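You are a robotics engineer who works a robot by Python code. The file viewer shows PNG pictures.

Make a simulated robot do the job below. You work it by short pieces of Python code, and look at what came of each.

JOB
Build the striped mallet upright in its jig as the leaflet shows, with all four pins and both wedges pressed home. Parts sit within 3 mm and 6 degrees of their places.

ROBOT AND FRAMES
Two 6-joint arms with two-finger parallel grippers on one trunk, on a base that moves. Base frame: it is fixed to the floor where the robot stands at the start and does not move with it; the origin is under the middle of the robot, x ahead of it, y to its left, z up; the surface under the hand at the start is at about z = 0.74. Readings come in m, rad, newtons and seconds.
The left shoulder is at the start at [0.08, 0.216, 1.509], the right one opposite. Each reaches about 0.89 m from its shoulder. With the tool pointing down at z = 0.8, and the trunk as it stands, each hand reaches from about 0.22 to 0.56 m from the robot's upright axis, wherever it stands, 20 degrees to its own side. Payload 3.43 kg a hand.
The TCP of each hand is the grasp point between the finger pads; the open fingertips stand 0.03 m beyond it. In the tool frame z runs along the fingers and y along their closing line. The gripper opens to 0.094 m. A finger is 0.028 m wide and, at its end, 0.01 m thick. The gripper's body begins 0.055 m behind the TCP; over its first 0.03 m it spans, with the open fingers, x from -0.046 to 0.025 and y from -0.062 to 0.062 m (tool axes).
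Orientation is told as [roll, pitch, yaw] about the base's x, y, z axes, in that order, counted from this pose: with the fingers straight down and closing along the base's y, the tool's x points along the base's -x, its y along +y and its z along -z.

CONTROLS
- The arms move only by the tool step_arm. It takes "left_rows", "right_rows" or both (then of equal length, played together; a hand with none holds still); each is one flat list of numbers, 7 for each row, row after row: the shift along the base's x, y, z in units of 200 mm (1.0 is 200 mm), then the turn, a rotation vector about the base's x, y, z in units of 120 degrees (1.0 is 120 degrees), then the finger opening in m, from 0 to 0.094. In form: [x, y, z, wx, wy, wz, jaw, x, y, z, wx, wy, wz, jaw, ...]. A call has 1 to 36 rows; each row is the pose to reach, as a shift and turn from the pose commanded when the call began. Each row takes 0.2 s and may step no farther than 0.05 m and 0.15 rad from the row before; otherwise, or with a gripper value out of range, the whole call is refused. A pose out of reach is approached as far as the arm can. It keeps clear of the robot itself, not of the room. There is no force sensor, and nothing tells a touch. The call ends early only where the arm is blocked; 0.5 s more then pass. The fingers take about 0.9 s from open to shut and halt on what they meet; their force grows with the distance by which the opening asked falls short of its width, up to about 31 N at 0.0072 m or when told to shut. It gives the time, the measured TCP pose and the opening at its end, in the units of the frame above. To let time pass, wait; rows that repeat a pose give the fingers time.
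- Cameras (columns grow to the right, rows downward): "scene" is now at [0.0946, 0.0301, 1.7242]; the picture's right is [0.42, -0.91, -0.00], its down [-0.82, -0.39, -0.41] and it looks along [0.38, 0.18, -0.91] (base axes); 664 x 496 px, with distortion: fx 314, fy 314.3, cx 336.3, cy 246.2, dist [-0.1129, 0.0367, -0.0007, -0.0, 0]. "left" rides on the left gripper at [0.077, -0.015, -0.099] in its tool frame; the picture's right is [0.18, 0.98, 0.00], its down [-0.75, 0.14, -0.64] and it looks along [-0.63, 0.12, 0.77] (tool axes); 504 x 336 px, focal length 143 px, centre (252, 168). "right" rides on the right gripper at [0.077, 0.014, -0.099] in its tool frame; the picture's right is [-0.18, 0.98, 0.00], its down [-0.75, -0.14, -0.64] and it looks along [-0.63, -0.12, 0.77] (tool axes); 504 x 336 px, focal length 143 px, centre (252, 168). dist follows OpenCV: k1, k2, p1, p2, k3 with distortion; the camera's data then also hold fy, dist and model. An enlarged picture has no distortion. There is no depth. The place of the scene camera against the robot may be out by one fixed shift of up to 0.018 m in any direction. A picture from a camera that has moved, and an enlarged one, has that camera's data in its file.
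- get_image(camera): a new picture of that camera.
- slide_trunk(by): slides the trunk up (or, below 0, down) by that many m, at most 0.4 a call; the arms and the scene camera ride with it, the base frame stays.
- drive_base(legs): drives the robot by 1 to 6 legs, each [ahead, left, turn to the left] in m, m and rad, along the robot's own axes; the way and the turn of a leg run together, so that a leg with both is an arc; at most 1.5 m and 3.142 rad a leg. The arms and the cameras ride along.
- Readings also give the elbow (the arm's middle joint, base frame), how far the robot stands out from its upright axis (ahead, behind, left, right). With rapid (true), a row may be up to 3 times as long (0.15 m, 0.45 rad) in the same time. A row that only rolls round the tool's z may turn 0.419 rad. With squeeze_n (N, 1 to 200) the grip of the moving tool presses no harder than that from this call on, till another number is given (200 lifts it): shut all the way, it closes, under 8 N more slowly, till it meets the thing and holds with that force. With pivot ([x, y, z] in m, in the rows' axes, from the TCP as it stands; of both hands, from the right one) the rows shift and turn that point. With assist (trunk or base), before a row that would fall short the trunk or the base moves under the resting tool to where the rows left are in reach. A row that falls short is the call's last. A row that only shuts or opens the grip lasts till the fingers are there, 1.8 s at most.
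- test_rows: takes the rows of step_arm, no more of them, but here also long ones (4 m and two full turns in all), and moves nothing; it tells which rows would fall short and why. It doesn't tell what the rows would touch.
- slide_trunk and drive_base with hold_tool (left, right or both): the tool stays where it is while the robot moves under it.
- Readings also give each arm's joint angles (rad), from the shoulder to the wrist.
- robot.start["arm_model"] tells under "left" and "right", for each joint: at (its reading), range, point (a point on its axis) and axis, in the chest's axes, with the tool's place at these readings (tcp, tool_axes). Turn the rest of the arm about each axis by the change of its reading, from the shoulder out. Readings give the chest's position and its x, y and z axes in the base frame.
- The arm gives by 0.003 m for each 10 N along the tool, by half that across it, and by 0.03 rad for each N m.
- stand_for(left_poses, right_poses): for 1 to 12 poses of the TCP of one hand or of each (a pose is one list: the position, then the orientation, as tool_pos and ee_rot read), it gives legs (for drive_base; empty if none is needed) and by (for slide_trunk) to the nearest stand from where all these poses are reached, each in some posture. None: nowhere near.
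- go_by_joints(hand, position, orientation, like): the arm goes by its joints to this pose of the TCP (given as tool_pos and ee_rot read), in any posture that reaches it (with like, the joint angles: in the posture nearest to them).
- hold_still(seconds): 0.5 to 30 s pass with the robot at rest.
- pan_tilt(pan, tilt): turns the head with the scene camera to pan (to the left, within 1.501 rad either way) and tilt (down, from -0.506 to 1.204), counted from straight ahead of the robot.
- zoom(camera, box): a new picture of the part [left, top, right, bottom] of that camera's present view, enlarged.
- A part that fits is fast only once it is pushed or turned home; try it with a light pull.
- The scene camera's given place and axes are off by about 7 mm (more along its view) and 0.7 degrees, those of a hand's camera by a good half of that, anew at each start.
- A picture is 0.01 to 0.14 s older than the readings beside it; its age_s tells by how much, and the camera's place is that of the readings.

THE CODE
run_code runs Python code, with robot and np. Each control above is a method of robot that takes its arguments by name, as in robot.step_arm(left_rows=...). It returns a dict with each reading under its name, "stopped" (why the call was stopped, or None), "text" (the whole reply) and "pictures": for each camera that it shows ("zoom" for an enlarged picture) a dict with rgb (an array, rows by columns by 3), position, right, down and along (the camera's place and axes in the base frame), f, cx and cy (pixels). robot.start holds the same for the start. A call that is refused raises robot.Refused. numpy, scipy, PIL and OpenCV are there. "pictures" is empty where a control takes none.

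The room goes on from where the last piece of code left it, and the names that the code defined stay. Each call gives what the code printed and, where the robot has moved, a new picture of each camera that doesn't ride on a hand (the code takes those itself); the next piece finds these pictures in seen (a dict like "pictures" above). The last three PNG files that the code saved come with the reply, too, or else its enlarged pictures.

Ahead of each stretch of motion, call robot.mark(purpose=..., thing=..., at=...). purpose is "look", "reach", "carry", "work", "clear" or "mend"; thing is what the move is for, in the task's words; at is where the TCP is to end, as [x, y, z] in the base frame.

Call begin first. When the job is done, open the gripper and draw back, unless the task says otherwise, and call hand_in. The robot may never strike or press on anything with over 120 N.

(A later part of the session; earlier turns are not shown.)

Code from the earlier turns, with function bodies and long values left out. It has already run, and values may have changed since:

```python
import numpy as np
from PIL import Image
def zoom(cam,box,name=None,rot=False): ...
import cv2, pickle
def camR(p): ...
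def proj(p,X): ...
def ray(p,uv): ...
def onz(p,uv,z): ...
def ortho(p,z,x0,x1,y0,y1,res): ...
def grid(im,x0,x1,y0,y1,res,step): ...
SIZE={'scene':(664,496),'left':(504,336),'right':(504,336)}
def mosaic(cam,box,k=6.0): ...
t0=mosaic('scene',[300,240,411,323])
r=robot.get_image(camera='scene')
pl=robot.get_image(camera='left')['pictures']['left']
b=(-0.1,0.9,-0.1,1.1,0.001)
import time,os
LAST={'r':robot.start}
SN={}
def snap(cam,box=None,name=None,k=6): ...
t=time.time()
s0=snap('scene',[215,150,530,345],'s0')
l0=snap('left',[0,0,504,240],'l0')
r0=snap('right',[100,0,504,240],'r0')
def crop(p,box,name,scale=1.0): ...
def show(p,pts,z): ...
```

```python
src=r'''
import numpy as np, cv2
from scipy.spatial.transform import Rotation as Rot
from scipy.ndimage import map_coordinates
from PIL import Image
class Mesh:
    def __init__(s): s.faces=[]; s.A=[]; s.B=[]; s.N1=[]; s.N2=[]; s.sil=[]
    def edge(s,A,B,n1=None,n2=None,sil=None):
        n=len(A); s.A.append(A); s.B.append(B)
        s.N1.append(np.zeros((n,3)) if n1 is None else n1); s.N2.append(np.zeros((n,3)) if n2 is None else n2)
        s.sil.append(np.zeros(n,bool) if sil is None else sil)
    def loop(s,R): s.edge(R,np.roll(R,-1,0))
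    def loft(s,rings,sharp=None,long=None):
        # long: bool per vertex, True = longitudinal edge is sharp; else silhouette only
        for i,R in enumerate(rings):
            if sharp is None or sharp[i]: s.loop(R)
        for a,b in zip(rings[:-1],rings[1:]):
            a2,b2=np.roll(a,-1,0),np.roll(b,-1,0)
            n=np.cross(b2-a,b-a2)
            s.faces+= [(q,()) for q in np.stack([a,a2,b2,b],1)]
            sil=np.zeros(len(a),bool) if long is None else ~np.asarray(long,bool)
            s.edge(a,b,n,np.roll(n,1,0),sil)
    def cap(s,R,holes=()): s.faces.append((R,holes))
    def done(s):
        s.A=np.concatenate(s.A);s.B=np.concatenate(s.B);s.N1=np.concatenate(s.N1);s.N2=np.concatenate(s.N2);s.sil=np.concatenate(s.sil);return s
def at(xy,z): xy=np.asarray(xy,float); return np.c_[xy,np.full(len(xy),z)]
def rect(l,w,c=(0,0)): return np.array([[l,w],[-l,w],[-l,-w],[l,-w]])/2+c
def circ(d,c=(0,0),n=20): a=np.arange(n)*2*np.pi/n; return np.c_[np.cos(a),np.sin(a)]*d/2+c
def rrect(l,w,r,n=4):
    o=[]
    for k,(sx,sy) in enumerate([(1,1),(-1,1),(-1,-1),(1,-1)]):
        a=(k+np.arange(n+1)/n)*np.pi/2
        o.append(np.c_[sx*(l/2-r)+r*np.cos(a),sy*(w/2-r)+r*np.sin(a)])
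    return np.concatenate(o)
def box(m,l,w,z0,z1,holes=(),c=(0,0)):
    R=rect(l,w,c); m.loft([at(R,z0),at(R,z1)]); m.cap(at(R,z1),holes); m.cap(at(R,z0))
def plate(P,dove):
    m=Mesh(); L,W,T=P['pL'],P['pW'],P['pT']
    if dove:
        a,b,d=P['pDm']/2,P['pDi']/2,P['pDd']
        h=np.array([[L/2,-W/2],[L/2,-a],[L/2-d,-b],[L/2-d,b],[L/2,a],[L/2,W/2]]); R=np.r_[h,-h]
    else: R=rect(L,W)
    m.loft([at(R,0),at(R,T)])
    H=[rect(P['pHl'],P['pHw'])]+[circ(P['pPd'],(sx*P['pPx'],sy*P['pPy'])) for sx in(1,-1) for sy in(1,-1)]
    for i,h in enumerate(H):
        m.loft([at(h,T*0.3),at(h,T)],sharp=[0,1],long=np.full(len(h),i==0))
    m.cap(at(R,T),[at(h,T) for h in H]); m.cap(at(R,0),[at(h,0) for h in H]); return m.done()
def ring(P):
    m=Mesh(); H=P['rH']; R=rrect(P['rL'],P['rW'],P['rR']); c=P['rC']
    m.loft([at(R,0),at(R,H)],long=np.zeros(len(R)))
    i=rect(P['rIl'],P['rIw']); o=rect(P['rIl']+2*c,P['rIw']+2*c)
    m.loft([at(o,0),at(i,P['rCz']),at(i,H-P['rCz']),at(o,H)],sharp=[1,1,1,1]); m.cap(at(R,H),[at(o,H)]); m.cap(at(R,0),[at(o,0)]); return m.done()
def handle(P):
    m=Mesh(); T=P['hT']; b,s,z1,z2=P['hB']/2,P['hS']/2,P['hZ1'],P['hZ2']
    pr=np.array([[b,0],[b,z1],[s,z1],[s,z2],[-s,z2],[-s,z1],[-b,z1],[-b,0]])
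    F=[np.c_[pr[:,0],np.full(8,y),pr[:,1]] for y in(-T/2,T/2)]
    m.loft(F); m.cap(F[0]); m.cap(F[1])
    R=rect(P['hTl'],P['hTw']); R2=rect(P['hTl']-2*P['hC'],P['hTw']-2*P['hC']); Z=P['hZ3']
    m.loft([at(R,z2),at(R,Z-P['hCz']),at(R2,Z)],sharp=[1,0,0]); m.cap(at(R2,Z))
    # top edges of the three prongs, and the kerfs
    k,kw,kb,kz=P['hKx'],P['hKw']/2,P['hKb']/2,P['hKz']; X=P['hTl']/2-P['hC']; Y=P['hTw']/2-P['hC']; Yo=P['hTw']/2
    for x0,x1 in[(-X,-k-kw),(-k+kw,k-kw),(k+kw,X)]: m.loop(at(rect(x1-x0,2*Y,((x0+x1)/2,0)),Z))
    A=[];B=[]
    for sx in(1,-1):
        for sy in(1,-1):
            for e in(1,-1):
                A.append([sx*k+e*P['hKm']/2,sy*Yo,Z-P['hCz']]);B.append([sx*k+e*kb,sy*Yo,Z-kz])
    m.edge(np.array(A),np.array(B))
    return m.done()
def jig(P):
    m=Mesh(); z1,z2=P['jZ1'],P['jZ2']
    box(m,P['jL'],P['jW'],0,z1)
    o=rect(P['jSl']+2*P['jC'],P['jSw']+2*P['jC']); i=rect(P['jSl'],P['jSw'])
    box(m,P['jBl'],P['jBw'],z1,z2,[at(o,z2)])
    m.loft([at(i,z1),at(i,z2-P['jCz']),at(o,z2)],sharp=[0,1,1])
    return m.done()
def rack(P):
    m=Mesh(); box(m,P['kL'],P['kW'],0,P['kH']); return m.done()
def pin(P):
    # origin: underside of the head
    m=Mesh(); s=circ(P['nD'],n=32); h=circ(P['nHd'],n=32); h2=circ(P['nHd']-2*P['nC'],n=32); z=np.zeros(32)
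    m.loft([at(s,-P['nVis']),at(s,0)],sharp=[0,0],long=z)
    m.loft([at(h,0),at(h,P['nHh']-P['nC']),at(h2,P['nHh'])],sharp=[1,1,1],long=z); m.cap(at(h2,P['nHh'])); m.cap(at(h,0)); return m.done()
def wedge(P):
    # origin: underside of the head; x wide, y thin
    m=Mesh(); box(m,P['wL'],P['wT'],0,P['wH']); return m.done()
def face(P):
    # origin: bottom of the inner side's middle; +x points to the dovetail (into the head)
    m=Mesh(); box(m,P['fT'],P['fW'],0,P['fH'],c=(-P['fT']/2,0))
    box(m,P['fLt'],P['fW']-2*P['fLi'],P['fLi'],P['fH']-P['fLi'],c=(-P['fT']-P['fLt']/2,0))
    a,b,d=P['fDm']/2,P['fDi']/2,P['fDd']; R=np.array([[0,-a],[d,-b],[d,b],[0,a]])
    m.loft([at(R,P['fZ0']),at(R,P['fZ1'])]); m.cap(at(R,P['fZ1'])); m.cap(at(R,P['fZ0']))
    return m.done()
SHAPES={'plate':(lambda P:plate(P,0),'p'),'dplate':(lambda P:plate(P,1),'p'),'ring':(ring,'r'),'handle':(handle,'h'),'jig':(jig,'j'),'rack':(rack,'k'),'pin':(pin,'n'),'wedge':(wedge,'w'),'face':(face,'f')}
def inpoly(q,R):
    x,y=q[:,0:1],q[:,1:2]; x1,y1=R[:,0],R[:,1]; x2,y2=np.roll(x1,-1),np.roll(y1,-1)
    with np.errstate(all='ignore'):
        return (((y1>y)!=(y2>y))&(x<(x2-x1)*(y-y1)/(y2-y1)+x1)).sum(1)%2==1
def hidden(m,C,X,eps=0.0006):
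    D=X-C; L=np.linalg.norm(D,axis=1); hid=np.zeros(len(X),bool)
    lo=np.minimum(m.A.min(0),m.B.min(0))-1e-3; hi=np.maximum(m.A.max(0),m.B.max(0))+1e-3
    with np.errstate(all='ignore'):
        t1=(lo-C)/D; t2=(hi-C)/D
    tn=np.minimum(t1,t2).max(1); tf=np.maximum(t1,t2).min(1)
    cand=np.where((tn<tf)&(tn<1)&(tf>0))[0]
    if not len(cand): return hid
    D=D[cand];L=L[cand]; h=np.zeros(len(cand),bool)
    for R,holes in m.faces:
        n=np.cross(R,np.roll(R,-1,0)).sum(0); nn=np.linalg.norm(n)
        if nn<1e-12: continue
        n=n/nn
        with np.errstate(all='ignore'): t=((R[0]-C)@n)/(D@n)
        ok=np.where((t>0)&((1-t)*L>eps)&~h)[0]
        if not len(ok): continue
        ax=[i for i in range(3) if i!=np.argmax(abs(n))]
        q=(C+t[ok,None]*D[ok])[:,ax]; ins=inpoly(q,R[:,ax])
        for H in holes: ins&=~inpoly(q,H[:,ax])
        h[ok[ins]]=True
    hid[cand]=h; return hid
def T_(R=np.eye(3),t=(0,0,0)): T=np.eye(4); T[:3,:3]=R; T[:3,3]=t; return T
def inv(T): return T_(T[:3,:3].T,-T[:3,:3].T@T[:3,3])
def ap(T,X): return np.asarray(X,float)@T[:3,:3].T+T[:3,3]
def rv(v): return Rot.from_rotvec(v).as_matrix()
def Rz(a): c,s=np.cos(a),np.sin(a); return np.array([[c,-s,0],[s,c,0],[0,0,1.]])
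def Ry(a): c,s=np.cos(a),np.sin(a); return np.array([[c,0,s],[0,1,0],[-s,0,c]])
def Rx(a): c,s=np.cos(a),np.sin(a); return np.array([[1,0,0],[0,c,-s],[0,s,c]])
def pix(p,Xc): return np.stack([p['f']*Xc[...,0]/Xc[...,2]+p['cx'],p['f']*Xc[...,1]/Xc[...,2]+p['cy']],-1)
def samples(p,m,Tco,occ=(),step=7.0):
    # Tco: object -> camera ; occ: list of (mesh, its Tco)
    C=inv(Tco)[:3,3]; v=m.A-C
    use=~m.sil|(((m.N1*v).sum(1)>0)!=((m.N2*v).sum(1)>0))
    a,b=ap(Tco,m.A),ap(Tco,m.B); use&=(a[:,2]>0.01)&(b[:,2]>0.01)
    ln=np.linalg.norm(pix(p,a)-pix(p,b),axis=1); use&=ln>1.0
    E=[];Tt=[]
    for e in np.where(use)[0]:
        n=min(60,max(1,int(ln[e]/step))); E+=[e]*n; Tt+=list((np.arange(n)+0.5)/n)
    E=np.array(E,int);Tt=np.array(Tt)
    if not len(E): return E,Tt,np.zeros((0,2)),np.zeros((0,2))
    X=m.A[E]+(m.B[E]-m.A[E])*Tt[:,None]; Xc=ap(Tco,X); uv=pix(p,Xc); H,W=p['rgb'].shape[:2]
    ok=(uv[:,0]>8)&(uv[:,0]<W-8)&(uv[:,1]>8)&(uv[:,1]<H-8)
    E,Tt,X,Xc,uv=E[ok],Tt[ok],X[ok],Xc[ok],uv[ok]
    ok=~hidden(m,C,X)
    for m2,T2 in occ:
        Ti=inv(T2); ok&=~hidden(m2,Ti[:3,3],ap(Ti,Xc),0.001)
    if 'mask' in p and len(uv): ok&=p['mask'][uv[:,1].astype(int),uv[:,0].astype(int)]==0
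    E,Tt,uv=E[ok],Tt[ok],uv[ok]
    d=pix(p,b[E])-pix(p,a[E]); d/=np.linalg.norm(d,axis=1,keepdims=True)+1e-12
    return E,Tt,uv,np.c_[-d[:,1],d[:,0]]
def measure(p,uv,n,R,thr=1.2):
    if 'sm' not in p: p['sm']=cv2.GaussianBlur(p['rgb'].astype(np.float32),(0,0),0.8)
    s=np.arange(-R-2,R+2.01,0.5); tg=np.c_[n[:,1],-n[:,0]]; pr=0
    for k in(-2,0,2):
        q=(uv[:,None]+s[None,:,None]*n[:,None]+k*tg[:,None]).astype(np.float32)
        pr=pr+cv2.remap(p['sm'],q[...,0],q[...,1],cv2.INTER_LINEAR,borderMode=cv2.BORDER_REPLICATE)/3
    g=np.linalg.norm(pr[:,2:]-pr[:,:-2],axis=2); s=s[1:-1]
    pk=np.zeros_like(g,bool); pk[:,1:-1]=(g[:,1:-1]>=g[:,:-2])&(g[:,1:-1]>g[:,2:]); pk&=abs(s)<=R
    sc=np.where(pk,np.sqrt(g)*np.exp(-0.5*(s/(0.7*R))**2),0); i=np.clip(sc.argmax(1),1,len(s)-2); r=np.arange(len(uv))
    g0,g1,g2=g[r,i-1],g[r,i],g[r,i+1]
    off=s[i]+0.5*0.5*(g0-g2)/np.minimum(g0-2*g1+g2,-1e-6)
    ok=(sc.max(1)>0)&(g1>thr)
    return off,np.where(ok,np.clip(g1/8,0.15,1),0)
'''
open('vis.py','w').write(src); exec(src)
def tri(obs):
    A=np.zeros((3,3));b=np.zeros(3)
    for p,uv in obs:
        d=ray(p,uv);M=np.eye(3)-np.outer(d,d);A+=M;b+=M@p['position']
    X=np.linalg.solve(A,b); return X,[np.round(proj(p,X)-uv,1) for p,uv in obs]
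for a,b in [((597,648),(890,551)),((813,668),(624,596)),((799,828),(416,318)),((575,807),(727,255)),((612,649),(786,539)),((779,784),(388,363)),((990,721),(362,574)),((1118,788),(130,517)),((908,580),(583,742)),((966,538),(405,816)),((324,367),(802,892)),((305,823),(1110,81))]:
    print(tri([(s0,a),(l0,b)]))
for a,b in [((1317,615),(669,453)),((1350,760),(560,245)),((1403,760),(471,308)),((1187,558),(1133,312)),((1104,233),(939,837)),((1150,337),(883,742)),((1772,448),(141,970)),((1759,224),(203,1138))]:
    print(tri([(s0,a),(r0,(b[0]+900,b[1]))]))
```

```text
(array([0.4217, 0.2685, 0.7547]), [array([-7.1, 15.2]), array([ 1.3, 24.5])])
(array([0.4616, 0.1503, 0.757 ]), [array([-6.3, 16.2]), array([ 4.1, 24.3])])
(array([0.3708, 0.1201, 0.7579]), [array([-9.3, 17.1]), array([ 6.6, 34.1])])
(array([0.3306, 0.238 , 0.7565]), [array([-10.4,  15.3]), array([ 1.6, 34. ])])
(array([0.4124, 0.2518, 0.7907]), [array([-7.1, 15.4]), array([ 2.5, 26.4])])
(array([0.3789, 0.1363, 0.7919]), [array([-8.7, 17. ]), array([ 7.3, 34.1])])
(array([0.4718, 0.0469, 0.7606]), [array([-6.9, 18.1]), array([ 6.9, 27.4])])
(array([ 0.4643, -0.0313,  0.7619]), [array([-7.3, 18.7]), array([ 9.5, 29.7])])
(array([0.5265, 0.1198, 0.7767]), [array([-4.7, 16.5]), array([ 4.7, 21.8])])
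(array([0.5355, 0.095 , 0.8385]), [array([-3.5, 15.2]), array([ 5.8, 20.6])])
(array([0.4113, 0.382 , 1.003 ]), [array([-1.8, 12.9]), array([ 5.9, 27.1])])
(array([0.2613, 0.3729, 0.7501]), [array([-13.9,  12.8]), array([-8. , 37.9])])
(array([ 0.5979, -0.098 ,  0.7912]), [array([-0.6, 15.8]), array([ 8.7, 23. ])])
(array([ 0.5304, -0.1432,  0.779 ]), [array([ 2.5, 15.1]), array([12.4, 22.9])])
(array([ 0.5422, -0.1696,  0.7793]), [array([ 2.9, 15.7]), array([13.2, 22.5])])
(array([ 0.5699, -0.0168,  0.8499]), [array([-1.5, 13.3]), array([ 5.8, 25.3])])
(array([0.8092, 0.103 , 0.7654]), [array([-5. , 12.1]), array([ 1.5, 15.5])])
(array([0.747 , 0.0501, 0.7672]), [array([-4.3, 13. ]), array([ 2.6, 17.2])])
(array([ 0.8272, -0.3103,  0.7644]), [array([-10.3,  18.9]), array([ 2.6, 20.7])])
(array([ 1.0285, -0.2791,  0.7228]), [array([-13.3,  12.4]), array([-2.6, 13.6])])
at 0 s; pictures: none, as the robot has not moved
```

```python
src2=r'''
P={};PR={}
def par(k,v,s): P[k]=float(v); PR[k]=(float(v),float(s))
def par6(n,st,sr):
    for a in 'xyz': par(n+'.t'+a,0,st); par(n+'.r'+a,0,sr)
def T6(P,n): return T_(rv([P[n+'.rx'],P[n+'.ry'],P[n+'.rz']]),[P[n+'.tx'],P[n+'.ty'],P[n+'.tz']])
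def k6(n): return [n+'.'+b+a for b in 'tr' for a in 'xyz']
def Tgiven(p): return T_(camR(p),p['position'])
JIT={'scene':(0.0003,0.0005),'left':(0.0005,0.001),'right':(0.0005,0.001)}
def Tcam(P,sn):
    p=SN[sn]
    if sn+'.tx' not in P:
        par6(sn,*JIT[p['cam']])
        for k in k6(sn): P[k]=0.0
    return Tgiven(p)@T6(P,sn)@T6(P,p['cam'])
OBJ={}
def mesh(P,shape,_c={}):
    fn,pre=SHAPES[shape]; key=(shape,)+tuple(v for k,v in P.items() if k[0]==pre and k[1].isupper() and '.' not in k)
    if key not in _c:
        if len(_c)>3000: _c.clear()
        _c[key]=fn(P)
    return _c[key]
def shapekeys(shape): pre=SHAPES[shape][1]; return [k for k in P if k[0]==pre and k[1].isupper() and '.' not in k]
def table_obj(n,shape,x,y,a,base=None,dz=lambda P:0,extra=()):
    par(n+'.x',x,0.05);par(n+'.y',y,0.05);par(n+'.a',a,0.3)
    B=np.eye(4) if base is None else base
    OBJ[n]=dict(shape=shape,keys=[n+'.x',n+'.y',n+'.a','tz']+list(extra),hand=None,
        T=lambda P,n=n,B=B:T_(Rz(P[n+'.a']),[P[n+'.x'],P[n+'.y'],P['tz']+dz(P)])@(B(P) if callable(B) else B))
def free_obj(n,shape,T0,st=0.01,sr=0.1,hand=None):
    par6(n,1,1)
    for a,s,r in zip('xyz',np.ones(3)*st,np.ones(3)*sr): par(n+'.t'+a,0,s); par(n+'.r'+a,0,r)
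    OBJ[n]=dict(shape=shape,keys=k6(n),hand=hand,T=lambda P,n=n,T0=T0.copy():T0@T6(P,n))
def Tco(P,sn,on):
    o=OBJ[on]; p=SN[sn]
    if o['hand'] is None: return inv(Tcam(P,sn))@o['T'](P)
    if p['cam']==o['hand']: return inv(MOUNT[p['cam']]@T6(P,p['cam']))@o['T'](P)
    return inv(Tcam(P,sn))@p['tool'][o['hand']]@o['T'](P)
def deps(sn,on): 
    Tcam(P,sn); return k6(SN[sn]['cam'])+k6(sn)+OBJ[on]['keys']+shapekeys(OBJ[on]['shape'])
MEAS={}; PTS=[]; OCC={}
def remeasure(pairs,R):
    for sn,on in pairs:
        p=SN[sn]; m=mesh(P,OBJ[on]['shape'])
        occ=[(mesh(P,OBJ[o]['shape']),Tco(P,sn,o)) for o in set([o for s,o in pairs if s==sn])|set(OCC.get(sn,())) if o!=on]
        E,t,uv,n=samples(p,m,Tco(P,sn,on),occ)
        if not len(E): MEAS.pop((sn,on),None); continue
        off,w=measure(p,uv,n,R); k=w>0
        MEAS[sn,on]=(E[k],t[k],(uv+off[:,None]*n)[k],n[k],w[k])
def eres(P,sn,on):
    E,t,q,n,w=MEAS[sn,on]; m=mesh(P,OBJ[on]['shape'])
    return ((pix(SN[sn],ap(Tco(P,sn,on),m.A[E]+(m.B[E]-m.A[E])*t[:,None]))-q)*n).sum(1)
def pres(P,sn,on,X,uv):
    X=X(P) if callable(X) else X
    return (pix(SN[sn],ap(Tco(P,sn,on),X))-np.array(uv,float)).ravel()
EXTRA=[]
def solve(pairs,free,c=1.5,it=3,pts=(),extra=()):
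    blocks=[]
    for sn,on in pairs:
        if (sn,on) in MEAS and len(MEAS[sn,on][0]):
            w=MEAS[sn,on][4]; blocks.append((lambda Q,sn=sn,on=on:eres(Q,sn,on),deps(sn,on),w*min(1,40/w.sum()),c))
    for sn,on,X,uv in pts: blocks.append((lambda Q,a=(sn,on,X,uv):pres(Q,*a),deps(sn,on),0.25,50))
    for fn,ks in extra: blocks.append((fn,ks,1.0,1e9))
    ks=sorted(set(k for b in blocks for k in b[1] if free(k))); ix={k:i for i,k in enumerate(ks)}
    for _ in range(it):
        H=np.diag([1/PR[k][1]**2 for k in ks]); g=np.array([(P[k]-PR[k][0])/PR[k][1]**2 for k in ks])
        for fn,dk,w,cc in blocks:
            dk=[k for k in dict.fromkeys(dk) if k in ix]
            if not dk: continue
            r=fn(P); J=np.zeros((len(r),len(dk)))
            for j,k in enumerate(dk):
                v=P[k]; P[k]=v+1e-6; J[:,j]=(fn(P)-r)/1e-6; P[k]=v
            W=w/(1+(r/cc)**2)**1.5; I=[ix[k] for k in dk]
            H[np.ix_(I,I)]+=J.T@(J*W[:,None]); g[I]+=J.T@(W*r)
        d=np.linalg.solve(H,-g)
        for k,x in zip(ks,d): P[k]+=x
    global SD,COV
    Cv=np.linalg.inv(H); SD=dict(zip(ks,np.sqrt(np.diag(Cv)))); COV=(ks,Cv)
def fit(pairs,free,Rs=(12,8,5,3,3),fixed=(),pts=(),extra=(),verbose=True):
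    for R in Rs:
        remeasure(pairs,R); solve(list(pairs)+list(fixed),free,c=max(1.0,R/2.5),it=2,pts=pts,extra=extra)
    if verbose:
        print(' '.join('%s/%s:%d,%.2f'%(sn,on,len(MEAS[sn,on][0]),np.median(abs(eres(P,sn,on)))) for sn,on in pairs if (sn,on) in MEAS and len(MEAS[sn,on][0])))
def overlay(sn,objs,name,box=None,scale=None,pad=60,gain=1.0):
    p=SN[sn]; U=[]
    for on in objs:
        occ=[(mesh(P,OBJ[o]['shape']),Tco(P,sn,o)) for o in set(objs)|set(OCC.get(sn,())) if o!=on]
        U.append(samples(p,mesh(P,OBJ[on]['shape']),Tco(P,sn,on),occ,step=5)[2])
    U=np.concatenate(U); H,W=p['rgb'].shape[:2]
    if box is None: box=(max(0,U[:,0].min()-pad),max(0,U[:,1].min()-pad),min(W,U[:,0].max()+pad),min(H,U[:,1].max()+pad))
    box=[int(b) for b in box]
    if scale is None: scale=min(3,1400/(box[2]-box[0]),1100/(box[3]-box[1]))
    im=p['rgb'][box[1]:box[3],box[0]:box[2]]
    if gain!=1: im=(255*(im/255.)**(1/gain)).astype(np.uint8)
    im=cv2.resize(im,None,fx=scale,fy=scale,interpolation=cv2.INTER_CUBIC if scale>1 else cv2.INTER_AREA)
    for u in (U-box[:2]+0.5)*scale-0.5: cv2.circle(im,(int(u[0]*8),int(u[1]*8)),8,(0,255,255),-1,cv2.LINE_AA,3)
    if name: Image.fromarray(im).save(name)
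    print(sn,'box',box,'scale %.3f'%scale); return im
def pr(keys,mul=1000): print(' '.join('%s=%.2f(%.2f)'%(k,P[k]*mul,SD.get(k,0)*mul) for k in keys))
'''
open('vis2.py','w').write(src2); exec(src2)
par6('scene',0.012,0.012); par6('left',0.003,0.005); par6('right',0.003,0.005); par('tz',0.745,0.01)
for k,v in dict(pL=140,pW=58,pT=13,pDm=18,pDi=26,pDd=12,pHl=30.5,pHw=20,pPd=11,pPx=37,pPy=15,
  rL=50,rW=39,rH=25,rR=9,rC=2,rCz=2,rIl=37.5,rIw=26,
  hT=25,hB=47,hS=36,hZ1=41,hZ2=215,hZ3=299,hTl=29,hTw=19,hC=2.5,hCz=4,hKx=6,hKw=4,hKm=3,hKb=2,hKz=30,
  jL=150,jW=120,jZ1=10,jZ2=45,jBl=100,jBw=70,jSl=48,jSw=25,jC=2.5,jCz=3,kL=250,kW=45,kH=30,
  nD=10,nHd=17,nHh=10,nC=1,wL=27,wT=8,wH=20,fT=15,fW=60,fH=72,fLt=3,fLi=1,fDm=17,fDi=25,fDd=11,fZ0=12,fZ1=60).items(): par(k,v/1000,0.004)
par('nVis',0.04,1e-6)
def init(n,shape,pts_img,pts_obj,**kw):
    X=np.array([onz(s0,uv,0.745+q[2]) for uv,q in zip(pts_img,pts_obj)])[:,:2]; Q=np.array(pts_obj)[:,:2]
    a=X-X.mean(0);b=Q-Q.mean(0); ang=np.arctan2((b[:,0]*a[:,1]-b[:,1]*a[:,0]).sum(),(a*b).sum())
    t=X.mean(0)-Rz(ang)[:2,:2]@Q.mean(0); table_obj(n,shape,t[0],t[1],ang,**kw)
    PTS.append(('s0',n,np.array(pts_obj),pts_img))
ph=at(rect(0.074,0.03),0.013)  # (+,+),(-,+),(-,-),(+,-) counter-clockwise
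init('pDark','plate',[(986,771),(1118,788),(1121,737),(990,721)],ph)
init('pOr','plate',[(1350,760),(1368,889),(1423,889),(1403,760)],ph)
init('pW1','dplate',[(1040,1004),(1178,1038),(1186,983),(1049,950)],ph)
init('pW2','dplate',[(1104,233),(1102,332),(1150,337),(1151,237)],ph)
init('pCr','dplate',[(622,988),(760,1002),(765,946),(629,933)],ph)
init('pRed','dplate',[(201,167),(312,175),(321,138),(210,130)],ph)
init('pPur','dplate',[(134,270),(248,279),(257,240),(144,231)],ph)
init('jig','jig',[(597,767),(779,784),(789,665),(612,649)],at(rect(0.1,0.07),0.045))
init('rack','rack',[(891,614),(1333,652),(1331,581),(896,544)],at(rect(0.25,0.045),0.03))
PTS+=[('l0','pDark',ph,[(290,494),(130,517),(208,594),(362,574)]),
 ('l0','jig',at(rect(0.1,0.07),0.045),[(646,312),(388,363),(558,580),(786,539)]),
 ('l0','rack',at(rect(0.25,0.045),0.03)[[0,3]],[(558,693),(632,785)]),
 ('l0','pW2',ph[[1,2]],[(695,1038),(653,1044)]),
 ('r0','pOr',ph[[0,2,3]],[(1460,245),(1306,60),(1371,308)]),
 ('r0','pW2',ph,[(1839,837),(1859,713),(1783,742),(1771,860)]),
 ('r0','rack',at(rect(0.25,0.045),0.03)[[1,2]],[(1541,404),(1550,522)])]
solve([],lambda k:'.' in k or k=='tz',it=6,pts=PTS)
for a in PTS: print(a[:2],pres(P,*a).round(0))
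pr(k6('scene'));pr(k6('left'));pr(k6('right'));pr(['tz'])
```

```text
('s0', 'pDark') [-0.  0.  0. -1. -1.  0. -0.  0.]
('s0', 'pOr') [ 0. -0.  0. -0.  0.  0.  1.  0.]
('s0', 'pW1') [-0.  0.  0.  0.  0. -0.  0. -0.]
('s0', 'pW2') [ 0.  1. -0. -0.  0. -1.  0.  1.]
('s0', 'pCr') [ 0.  0. -0. -0.  0.  0. -0. -0.]
('s0', 'pRed') [-0. -0.  0.  0. -0. -0.  0.  0.]
('s0', 'pPur') [-0.  0. -0. -0.  0. -0.  0.  0.]
('s0', 'jig') [-1.  1.  0.  0.  1. -0. -0. -0.]
('s0', 'rack') [ 1. -0. -0.  1. -1. -0.  0. -1.]
('l0', 'pDark') [ 0.  1.  0. -0.  0. -0. -1.  0.]
('l0', 'jig') [-0. -1. -1.  1.  0. -0.  1.  1.]
('l0', 'rack') [-1. -1.  4. -1.]
('l0', 'pW2') [-0.  1. -1.  0.]
('r0', 'pOr') [-0.  0. -0. -0.  1. -0.]
('r0', 'pW2') [ 0. -1.  0.  0.  1.  0. -0.  0.]
('r0', 'rack') [-1. -1. -1.  2.]
scene.tx=-8.26(6.30) scene.ty=5.96(5.72) scene.tz=-11.77(3.58) scene.rx=-7.84(5.33) scene.ry=-0.82(5.90) scene.rz=12.98(3.47)
left.tx=4.12(2.38) left.ty=1.25(2.51) left.tz=0.06(2.49) left.rx=-1.68(3.09) left.ry=1.99(3.21) left.rz=-1.90(3.53)
right.tx=-4.19(2.40) right.ty=0.82(2.52) right.tz=2.05(2.48) right.rx=-2.54(4.29) right.ry=-1.66(3.60) right.rz=-2.92(4.09)
tz=742.24(2.73)
at 0 s; pictures: none, as the robot has not moved
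```

```python
def rayw(sn,uv):
    p=SN[sn];T=Tcam(P,sn);uv=np.asarray(uv,float)
    d=np.stack([(uv[...,0]-p['cx'])/p['f'],(uv[...,1]-p['cy'])/p['f'],np.ones(uv.shape[:-1])],-1)@T[:3,:3].T
    return T[:3,3],d/np.linalg.norm(d,axis=-1,keepdims=True)
def onzw(sn,uv,z):
    c,d=rayw(sn,uv); return c+d*((z-c[2])/d[...,2])[...,None]
def projw(sn,X): return pix(SN[sn],ap(inv(Tcam(P,sn)),X))
def triw(obs):
    A=np.zeros((3,3));b=np.zeros(3)
    for sn,uv in obs:
        c,d=rayw(sn,uv);M=np.eye(3)-np.outer(d,d);A+=M;b+=M@c
    X=np.linalg.solve(A,b); return X,[np.round(projw(sn,X)-uv,1).tolist() for sn,uv in obs]
def init(n,shape,pts_img,pts_obj,base=None,sn='s0',**kw):
    Q=np.array(pts_obj,float); Qb=Q if base is None else ap(base(P) if callable(base) else base,Q)
    X=np.array([onzw(sn,uv,P['tz']+q[2]) for uv,q in zip(pts_img,Qb)])[:,:2]; Qb=Qb[:,:2]
    a=X-X.mean(0);b=Qb-Qb.mean(0); ang=np.arctan2((b[:,0]*a[:,1]-b[:,1]*a[:,0]).sum(),(a*b).sum())
    t=X.mean(0)-Rz(ang)[:2,:2]@Qb.mean(0); table_obj(n,shape,t[0],t[1],ang,base=base,**kw)
def setmask(sn,polys):
    m=SN[sn].get('mask',np.zeros(SN[sn]['rgb'].shape[:2],np.uint8))
    for q in polys: cv2.fillPoly(m,[np.array(q,np.int32)],1)
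    SN[sn]['mask']=m
setmask('l0',[[(1105,75),(798,895),(930,915),(820,1030),(700,1130),(630,1260),(720,1440),(3024,1440),(3024,1100),(1200,1100),(1200,940),(3024,1000),(3024,0)]])
setmask('r0',[[(1195,735),(1280,735),(1390,820),(1590,1055),(1690,1160),(1600,1440),(1270,1440),(1270,1140),(1195,900)]])
setmask('s0',[[(0,150),(60,220),(105,290),(330,365),(320,500),(0,500)]])
crop(s0,(1230,130,1800,500),'a.png',2.4); crop(s0,(1080,390,1480,690),'b.png',3.2); 
ims=[np.array(Image.fromarray(s0['rgb']).crop(b).resize((640,640),Image.LANCZOS)) for b in[(260,860,420,1020),(315,190,475,350)]]
Image.fromarray((255*(np.hstack(ims)/255.)**0.6).astype(np.uint8)).save('c.png')
```

```text
at 0 s; pictures: a.png, b.png, c.png
```

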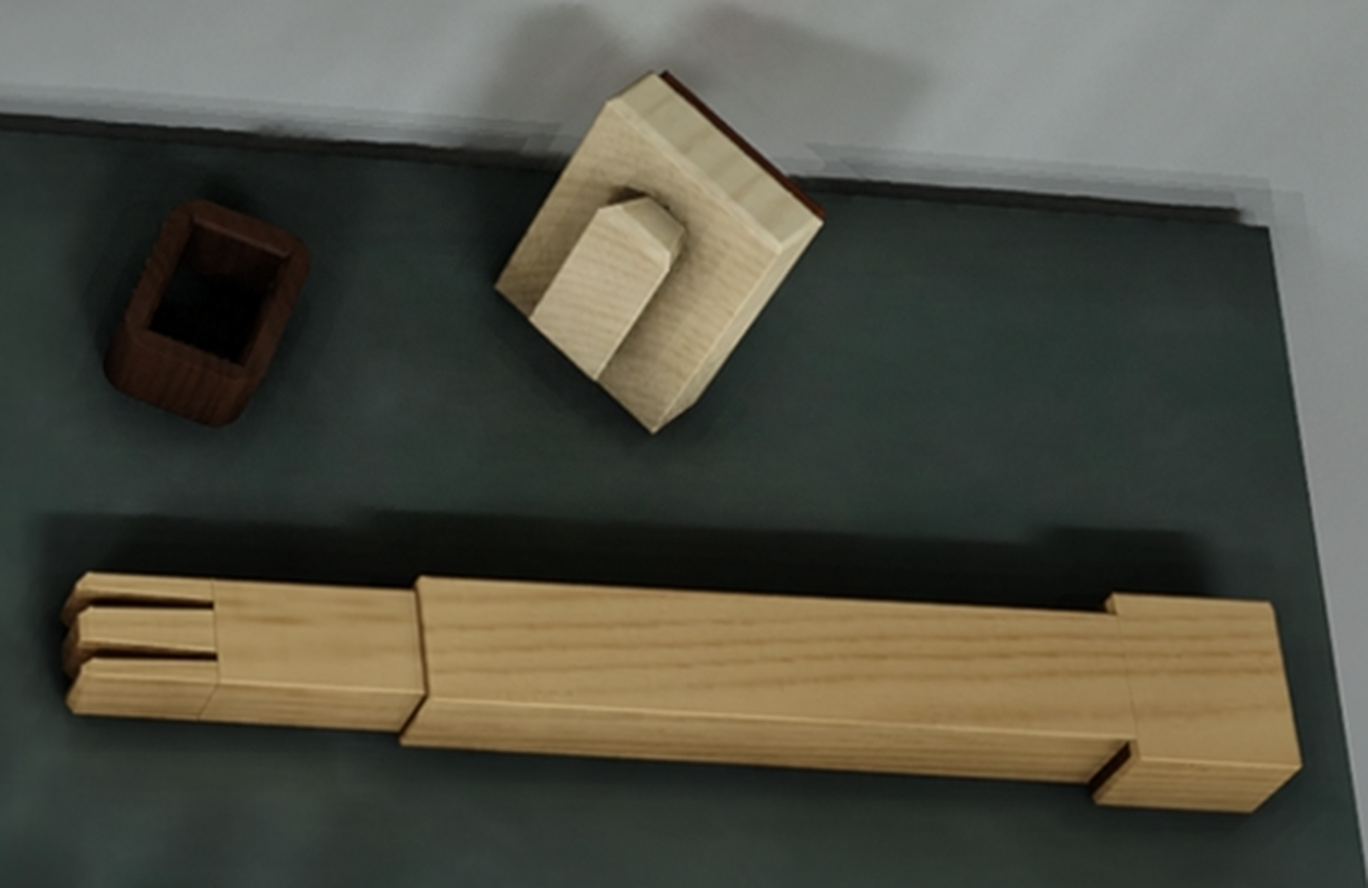

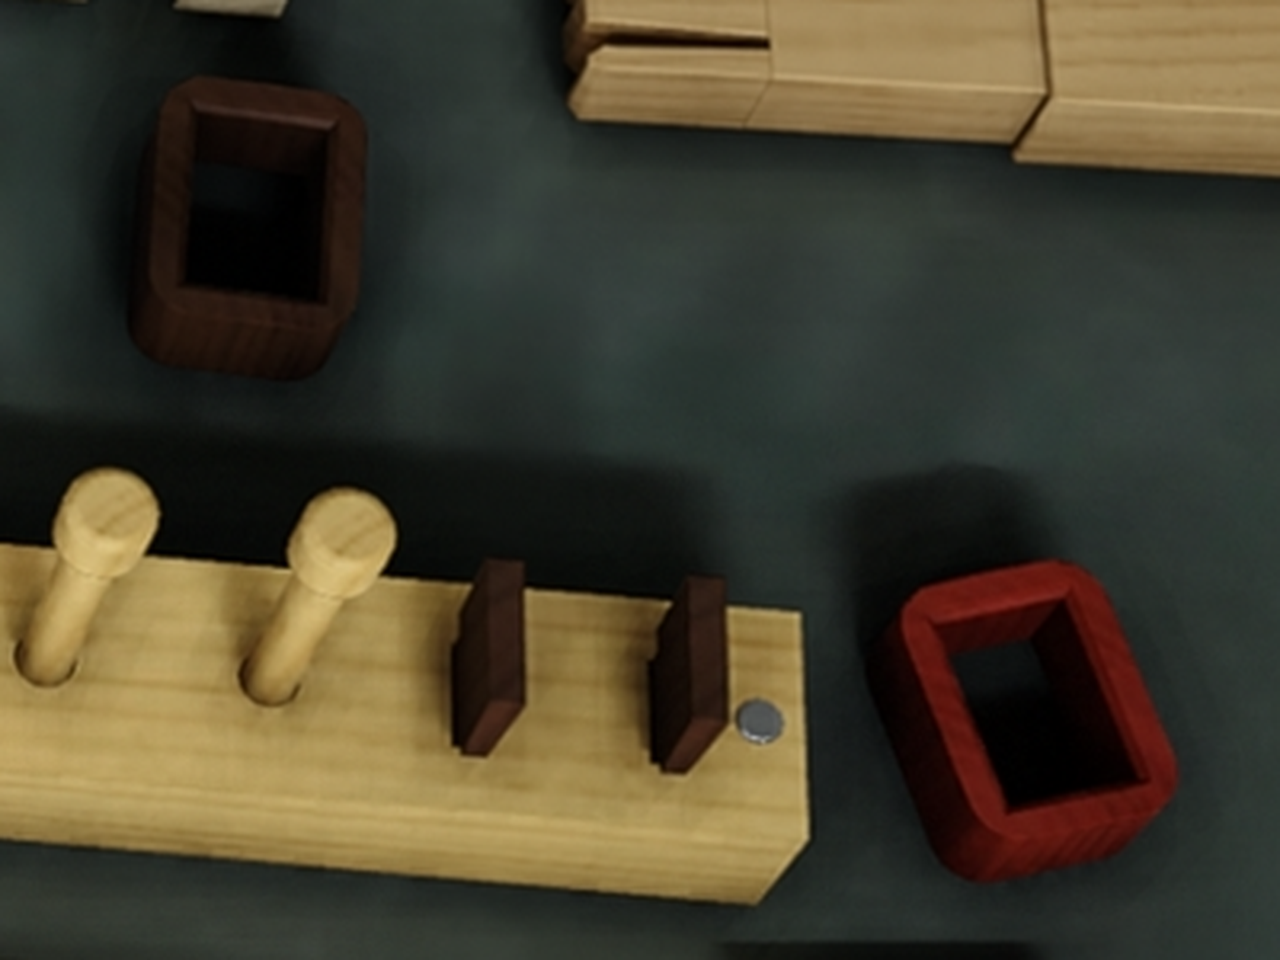

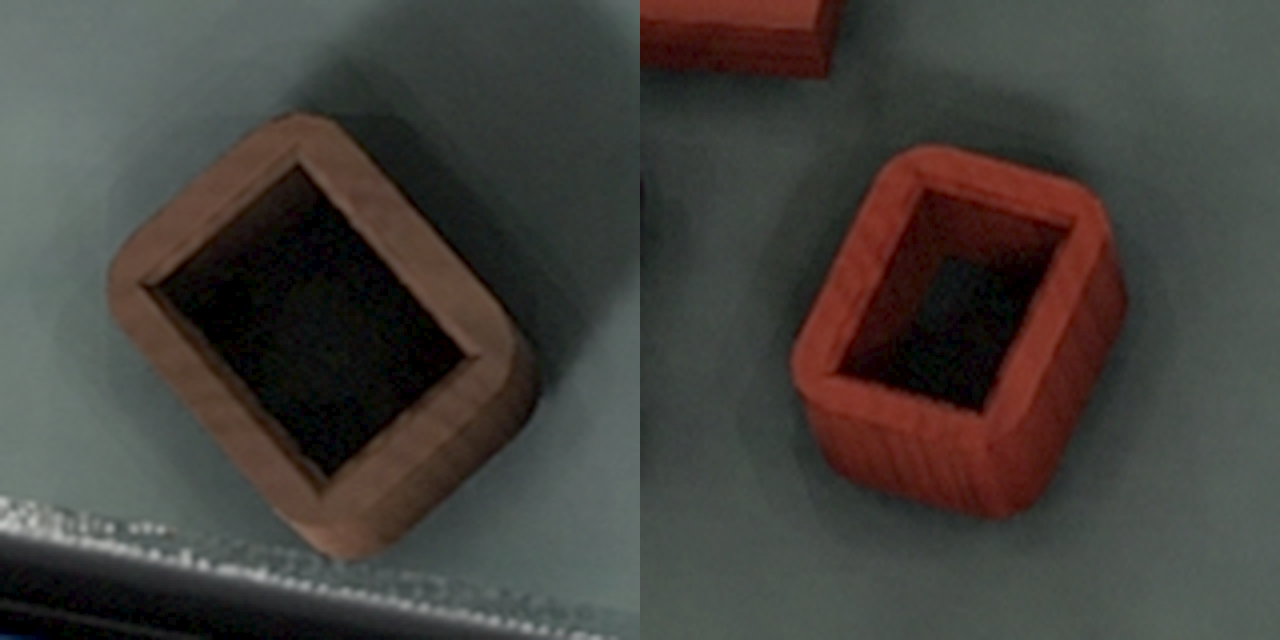

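```python
ri=at(rect(0.040,0.0285),0.025)
def cv_(pts,o,s): return [(o[0]+x/s,o[1]+y/s) for x,y in pts]
init('D3','ring',cv_([(190,215),(147,332),(246,370),(292,252)],(1230,130),2.4),ri)
init('D2','ring',cv_([(190,105),(178,290),(325,307),(337,120)],(1080,390),3.2),ri)
init('R1','ring',cv_([(927,618),(1003,815),(1150,783),(1072,592)],(1080,390),3.2),ri)
init('D1','ring',cv_([(140,285),(322,492),(480,355),(298,150)],(260,860),4),ri)
init('R2','ring',cv_([(280,180),(190,375),(345,415),(438,218)],(315,190),4),ri)
# handle lying: object z -> world x of its frame, object x -> y, object y -> z
Bh=lambda P:T_(np.array([[0,0,1],[1,0,0],[0,1,0.]]),[0,0,P['hT']/2])
init('hand0','handle',cv_([(1272,602),(1301,767),(420,575),(428,698)],(1230,130),2.4),[(-.0235,.0125,0),(.0235,.0125,0),(-.018,.0125,.215),(.018,.0125,.215)],base=Bh)
for n,a,b in [('top L',cv_([(609,98)],(1230,130),2.4)[0],(426,1255)),('top R',cv_([(780,248)],(1230,130),2.4)[0],(309,1213)),('bot L',cv_([(495,288)],(1230,130),2.4)[0],(535,1152)),('bot R',cv_([(654,433)],(1230,130),2.4)[0],(434,1117)),
  ('dove tl',cv_([(598,207)],(1230,130),2.4)[0],(406,1213)),('dove tr',cv_([(671,265)],(1230,130),2.4)[0],(370,1197)),('dove bl',cv_([(529,320)],(1230,130),2.4)[0],(486,1148)),('dove br',cv_([(597,380)],(1230,130),2.4)[0],(443,1134))]:
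    print(n,triw([('s0',a),('l0',b)]))
print(triw([('s0',(1187,557)),('r0',(2033,312))]),triw([('s0',(966,538)),('l0',(405,818))]))
print(triw([('s0',cv_([(487,560)],(1080,390),3.2)[0]),('r0',(1802,418))]),triw([('s0',cv_([(726,720)],(1080,390),3.2)[0]),('r0',(1663,397))]))
objs=['pDark','pOr','pW1','pW2','pCr','pRed','pPur','jig','rack','D1','D2','D3','R1','R2','hand0']
pairs=[('s0',o) for o in objs]+[('l0',o) for o in['pDark','pW2','pCr','jig','rack','D2','D3','hand0']]+[('r0',o) for o in['pOr','pW2','pDark','rack','D2','D3','R1','hand0']]
t=time.time(); fit(pairs,lambda k:True,Rs=(8,6,4,3,3)); print(time.time()-t)
for s in['plate','ring','handle','jig','rack']: pr(shapekeys(s))
pr(k6('scene'));pr(k6('left'));pr(k6('right'));pr(['tz'])
overlay('s0',objs,'a.png',box=(880,150,1800,860),scale=1.6);overlay('r0',objs,'b.png',box=(1000,0,2100,1050),scale=1.2);overlay('l0',objs,'c.png',box=(0,0,1000,1250),scale=1.2);
```

```text
top L (array([ 0.8923, -0.0964,  0.8282]), [[0.0, -5.5], [-1.7, -4.7]])
top R (array([ 0.864 , -0.1481,  0.8255]), [[0.0, -0.6], [-0.2, -0.5]])
bot L (array([ 0.8924, -0.0977,  0.7427]), [[0.1, -1.9], [-0.5, -1.6]])
bot R (array([ 0.8645, -0.1486,  0.7423]), [[0.1, -1.2], [-0.4, -1.0]])
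dove tl (array([ 0.8677, -0.105 ,  0.8155]), [[0.1, -2.8], [-0.8, -2.4]])
dove tr (array([ 0.8623, -0.1272,  0.8101]), [[0.1, -2.4], [-0.7, -2.1]])
dove bl (array([ 0.8724, -0.1068,  0.7583]), [[0.0, -0.5], [-0.1, -0.4]])
dove br (array([ 0.8615, -0.128 ,  0.7581]), [[0.0, -0.6], [-0.2, -0.5]])
(array([ 0.5666, -0.016 ,  0.8355]), [[0.1, -1.1], [-0.4, -2.2]]) (array([0.5299, 0.0976, 0.8346]), [[0.6, -3.1], [-1.3, -4.2]])
(array([ 0.5907, -0.0425,  0.8021]), [[0.2, -1.7], [-0.7, -2.9]]) (array([ 0.5772, -0.09  ,  0.8017]), [[-0.0, 0.7], [0.4, 1.1]])
s0/pDark:251,0.16 s0/pOr:256,0.17 s0/pW1:291,0.12 s0/pW2:233,0.15 s0/pCr:270,0.12 s0/pRed:223,0.11 s0/pPur:209,0.14 s0/jig:385,0.21 s0/rack:216,0.19 s0/D1:142,0.64 s0/D2:121,0.32 s0/D3:119,0.37 s0/R1:134,0.49 s0/R2:112,0.27 s0/hand0:293,0.20 l0/pDark:301,0.17 l0/pW2:158,0.27 l0/pCr:186,0.28 l0/jig:586,0.32 l0/rack:246,0.16 l0/D2:129,0.23 l0/D3:101,0.24 l0/hand0:288,0.20 r0/pOr:293,0.15 r0/pW2:307,0.16 r0/pDark:55,0.11 r0/rack:197,0.20 r0/D2:170,0.42 r0/D3:113,0.28 r0/R1:195,0.58 r0/hand0:251,0.09
6.085667371749878
pL=139.02(0.57) pW=57.66(0.24) pT=13.58(0.11) pDm=17.12(0.35) pDi=24.88(0.50) pDd=12.38(0.17) pHl=30.49(0.26) pHw=20.44(0.19) pPd=10.73(0.10) pPx=36.80(0.16) pPy=14.93(0.08)
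rL=50.87(0.28) rW=38.89(0.22) rH=21.74(0.14) rR=9.47(0.32) rC=0.81(0.10) rCz=1.74(0.16) rIl=37.46(0.24) rIw=25.84(0.21)
hT=23.07(0.27) hB=47.95(0.47) hS=36.17(0.29) hZ1=41.23(0.58) hZ2=213.53(0.95) hZ3=299.25(1.28) hTl=30.17(0.30) hTw=19.21(0.37) hC=1.85(0.43) hCz=2.93(1.76) hKx=5.60(0.20) hKw=3.63(1.10) hKm=0.28(0.90) hKb=-0.06(0.87) hKz=29.96(4.00)
jL=148.87(0.66) jW=119.17(0.52) jZ1=11.31(0.30) jZ2=46.47(0.33) jBl=99.55(0.49) jBw=69.17(0.37) jSl=48.05(0.49) jSw=24.48(0.32) jC=2.97(0.22) jCz=2.87(0.41)
kL=248.71(1.01) kW=44.15(0.21) kH=31.48(0.24)
scene.tx=-7.40(2.70) scene.ty=-3.04(2.48) scene.tz=-9.26(3.34) scene.rx=-17.39(1.41) scene.ry=-2.09(1.90) scene.rz=15.10(2.65)
left.tx=0.01(2.68) left.ty=0.92(2.30) left.tz=1.37(2.24) left.rx=-0.28(1.18) left.ry=0.83(2.12) left.rz=0.59(2.37)
right.tx=-0.84(2.63) right.ty=-0.36(2.34) right.tz=-0.28(2.26) right.rx=-2.40(1.52) right.ry=-2.31(2.23) right.rz=-8.97(2.36)
tz=743.56(2.67)
s0 box [880, 150, 1800, 860] scale 1.600
r0 box [1000, 0, 2100, 1050] scale 1.200
l0 box [0, 0, 1000, 1250] scale 1.200
at 0 s; pictures: a.png, b.png, c.png
```

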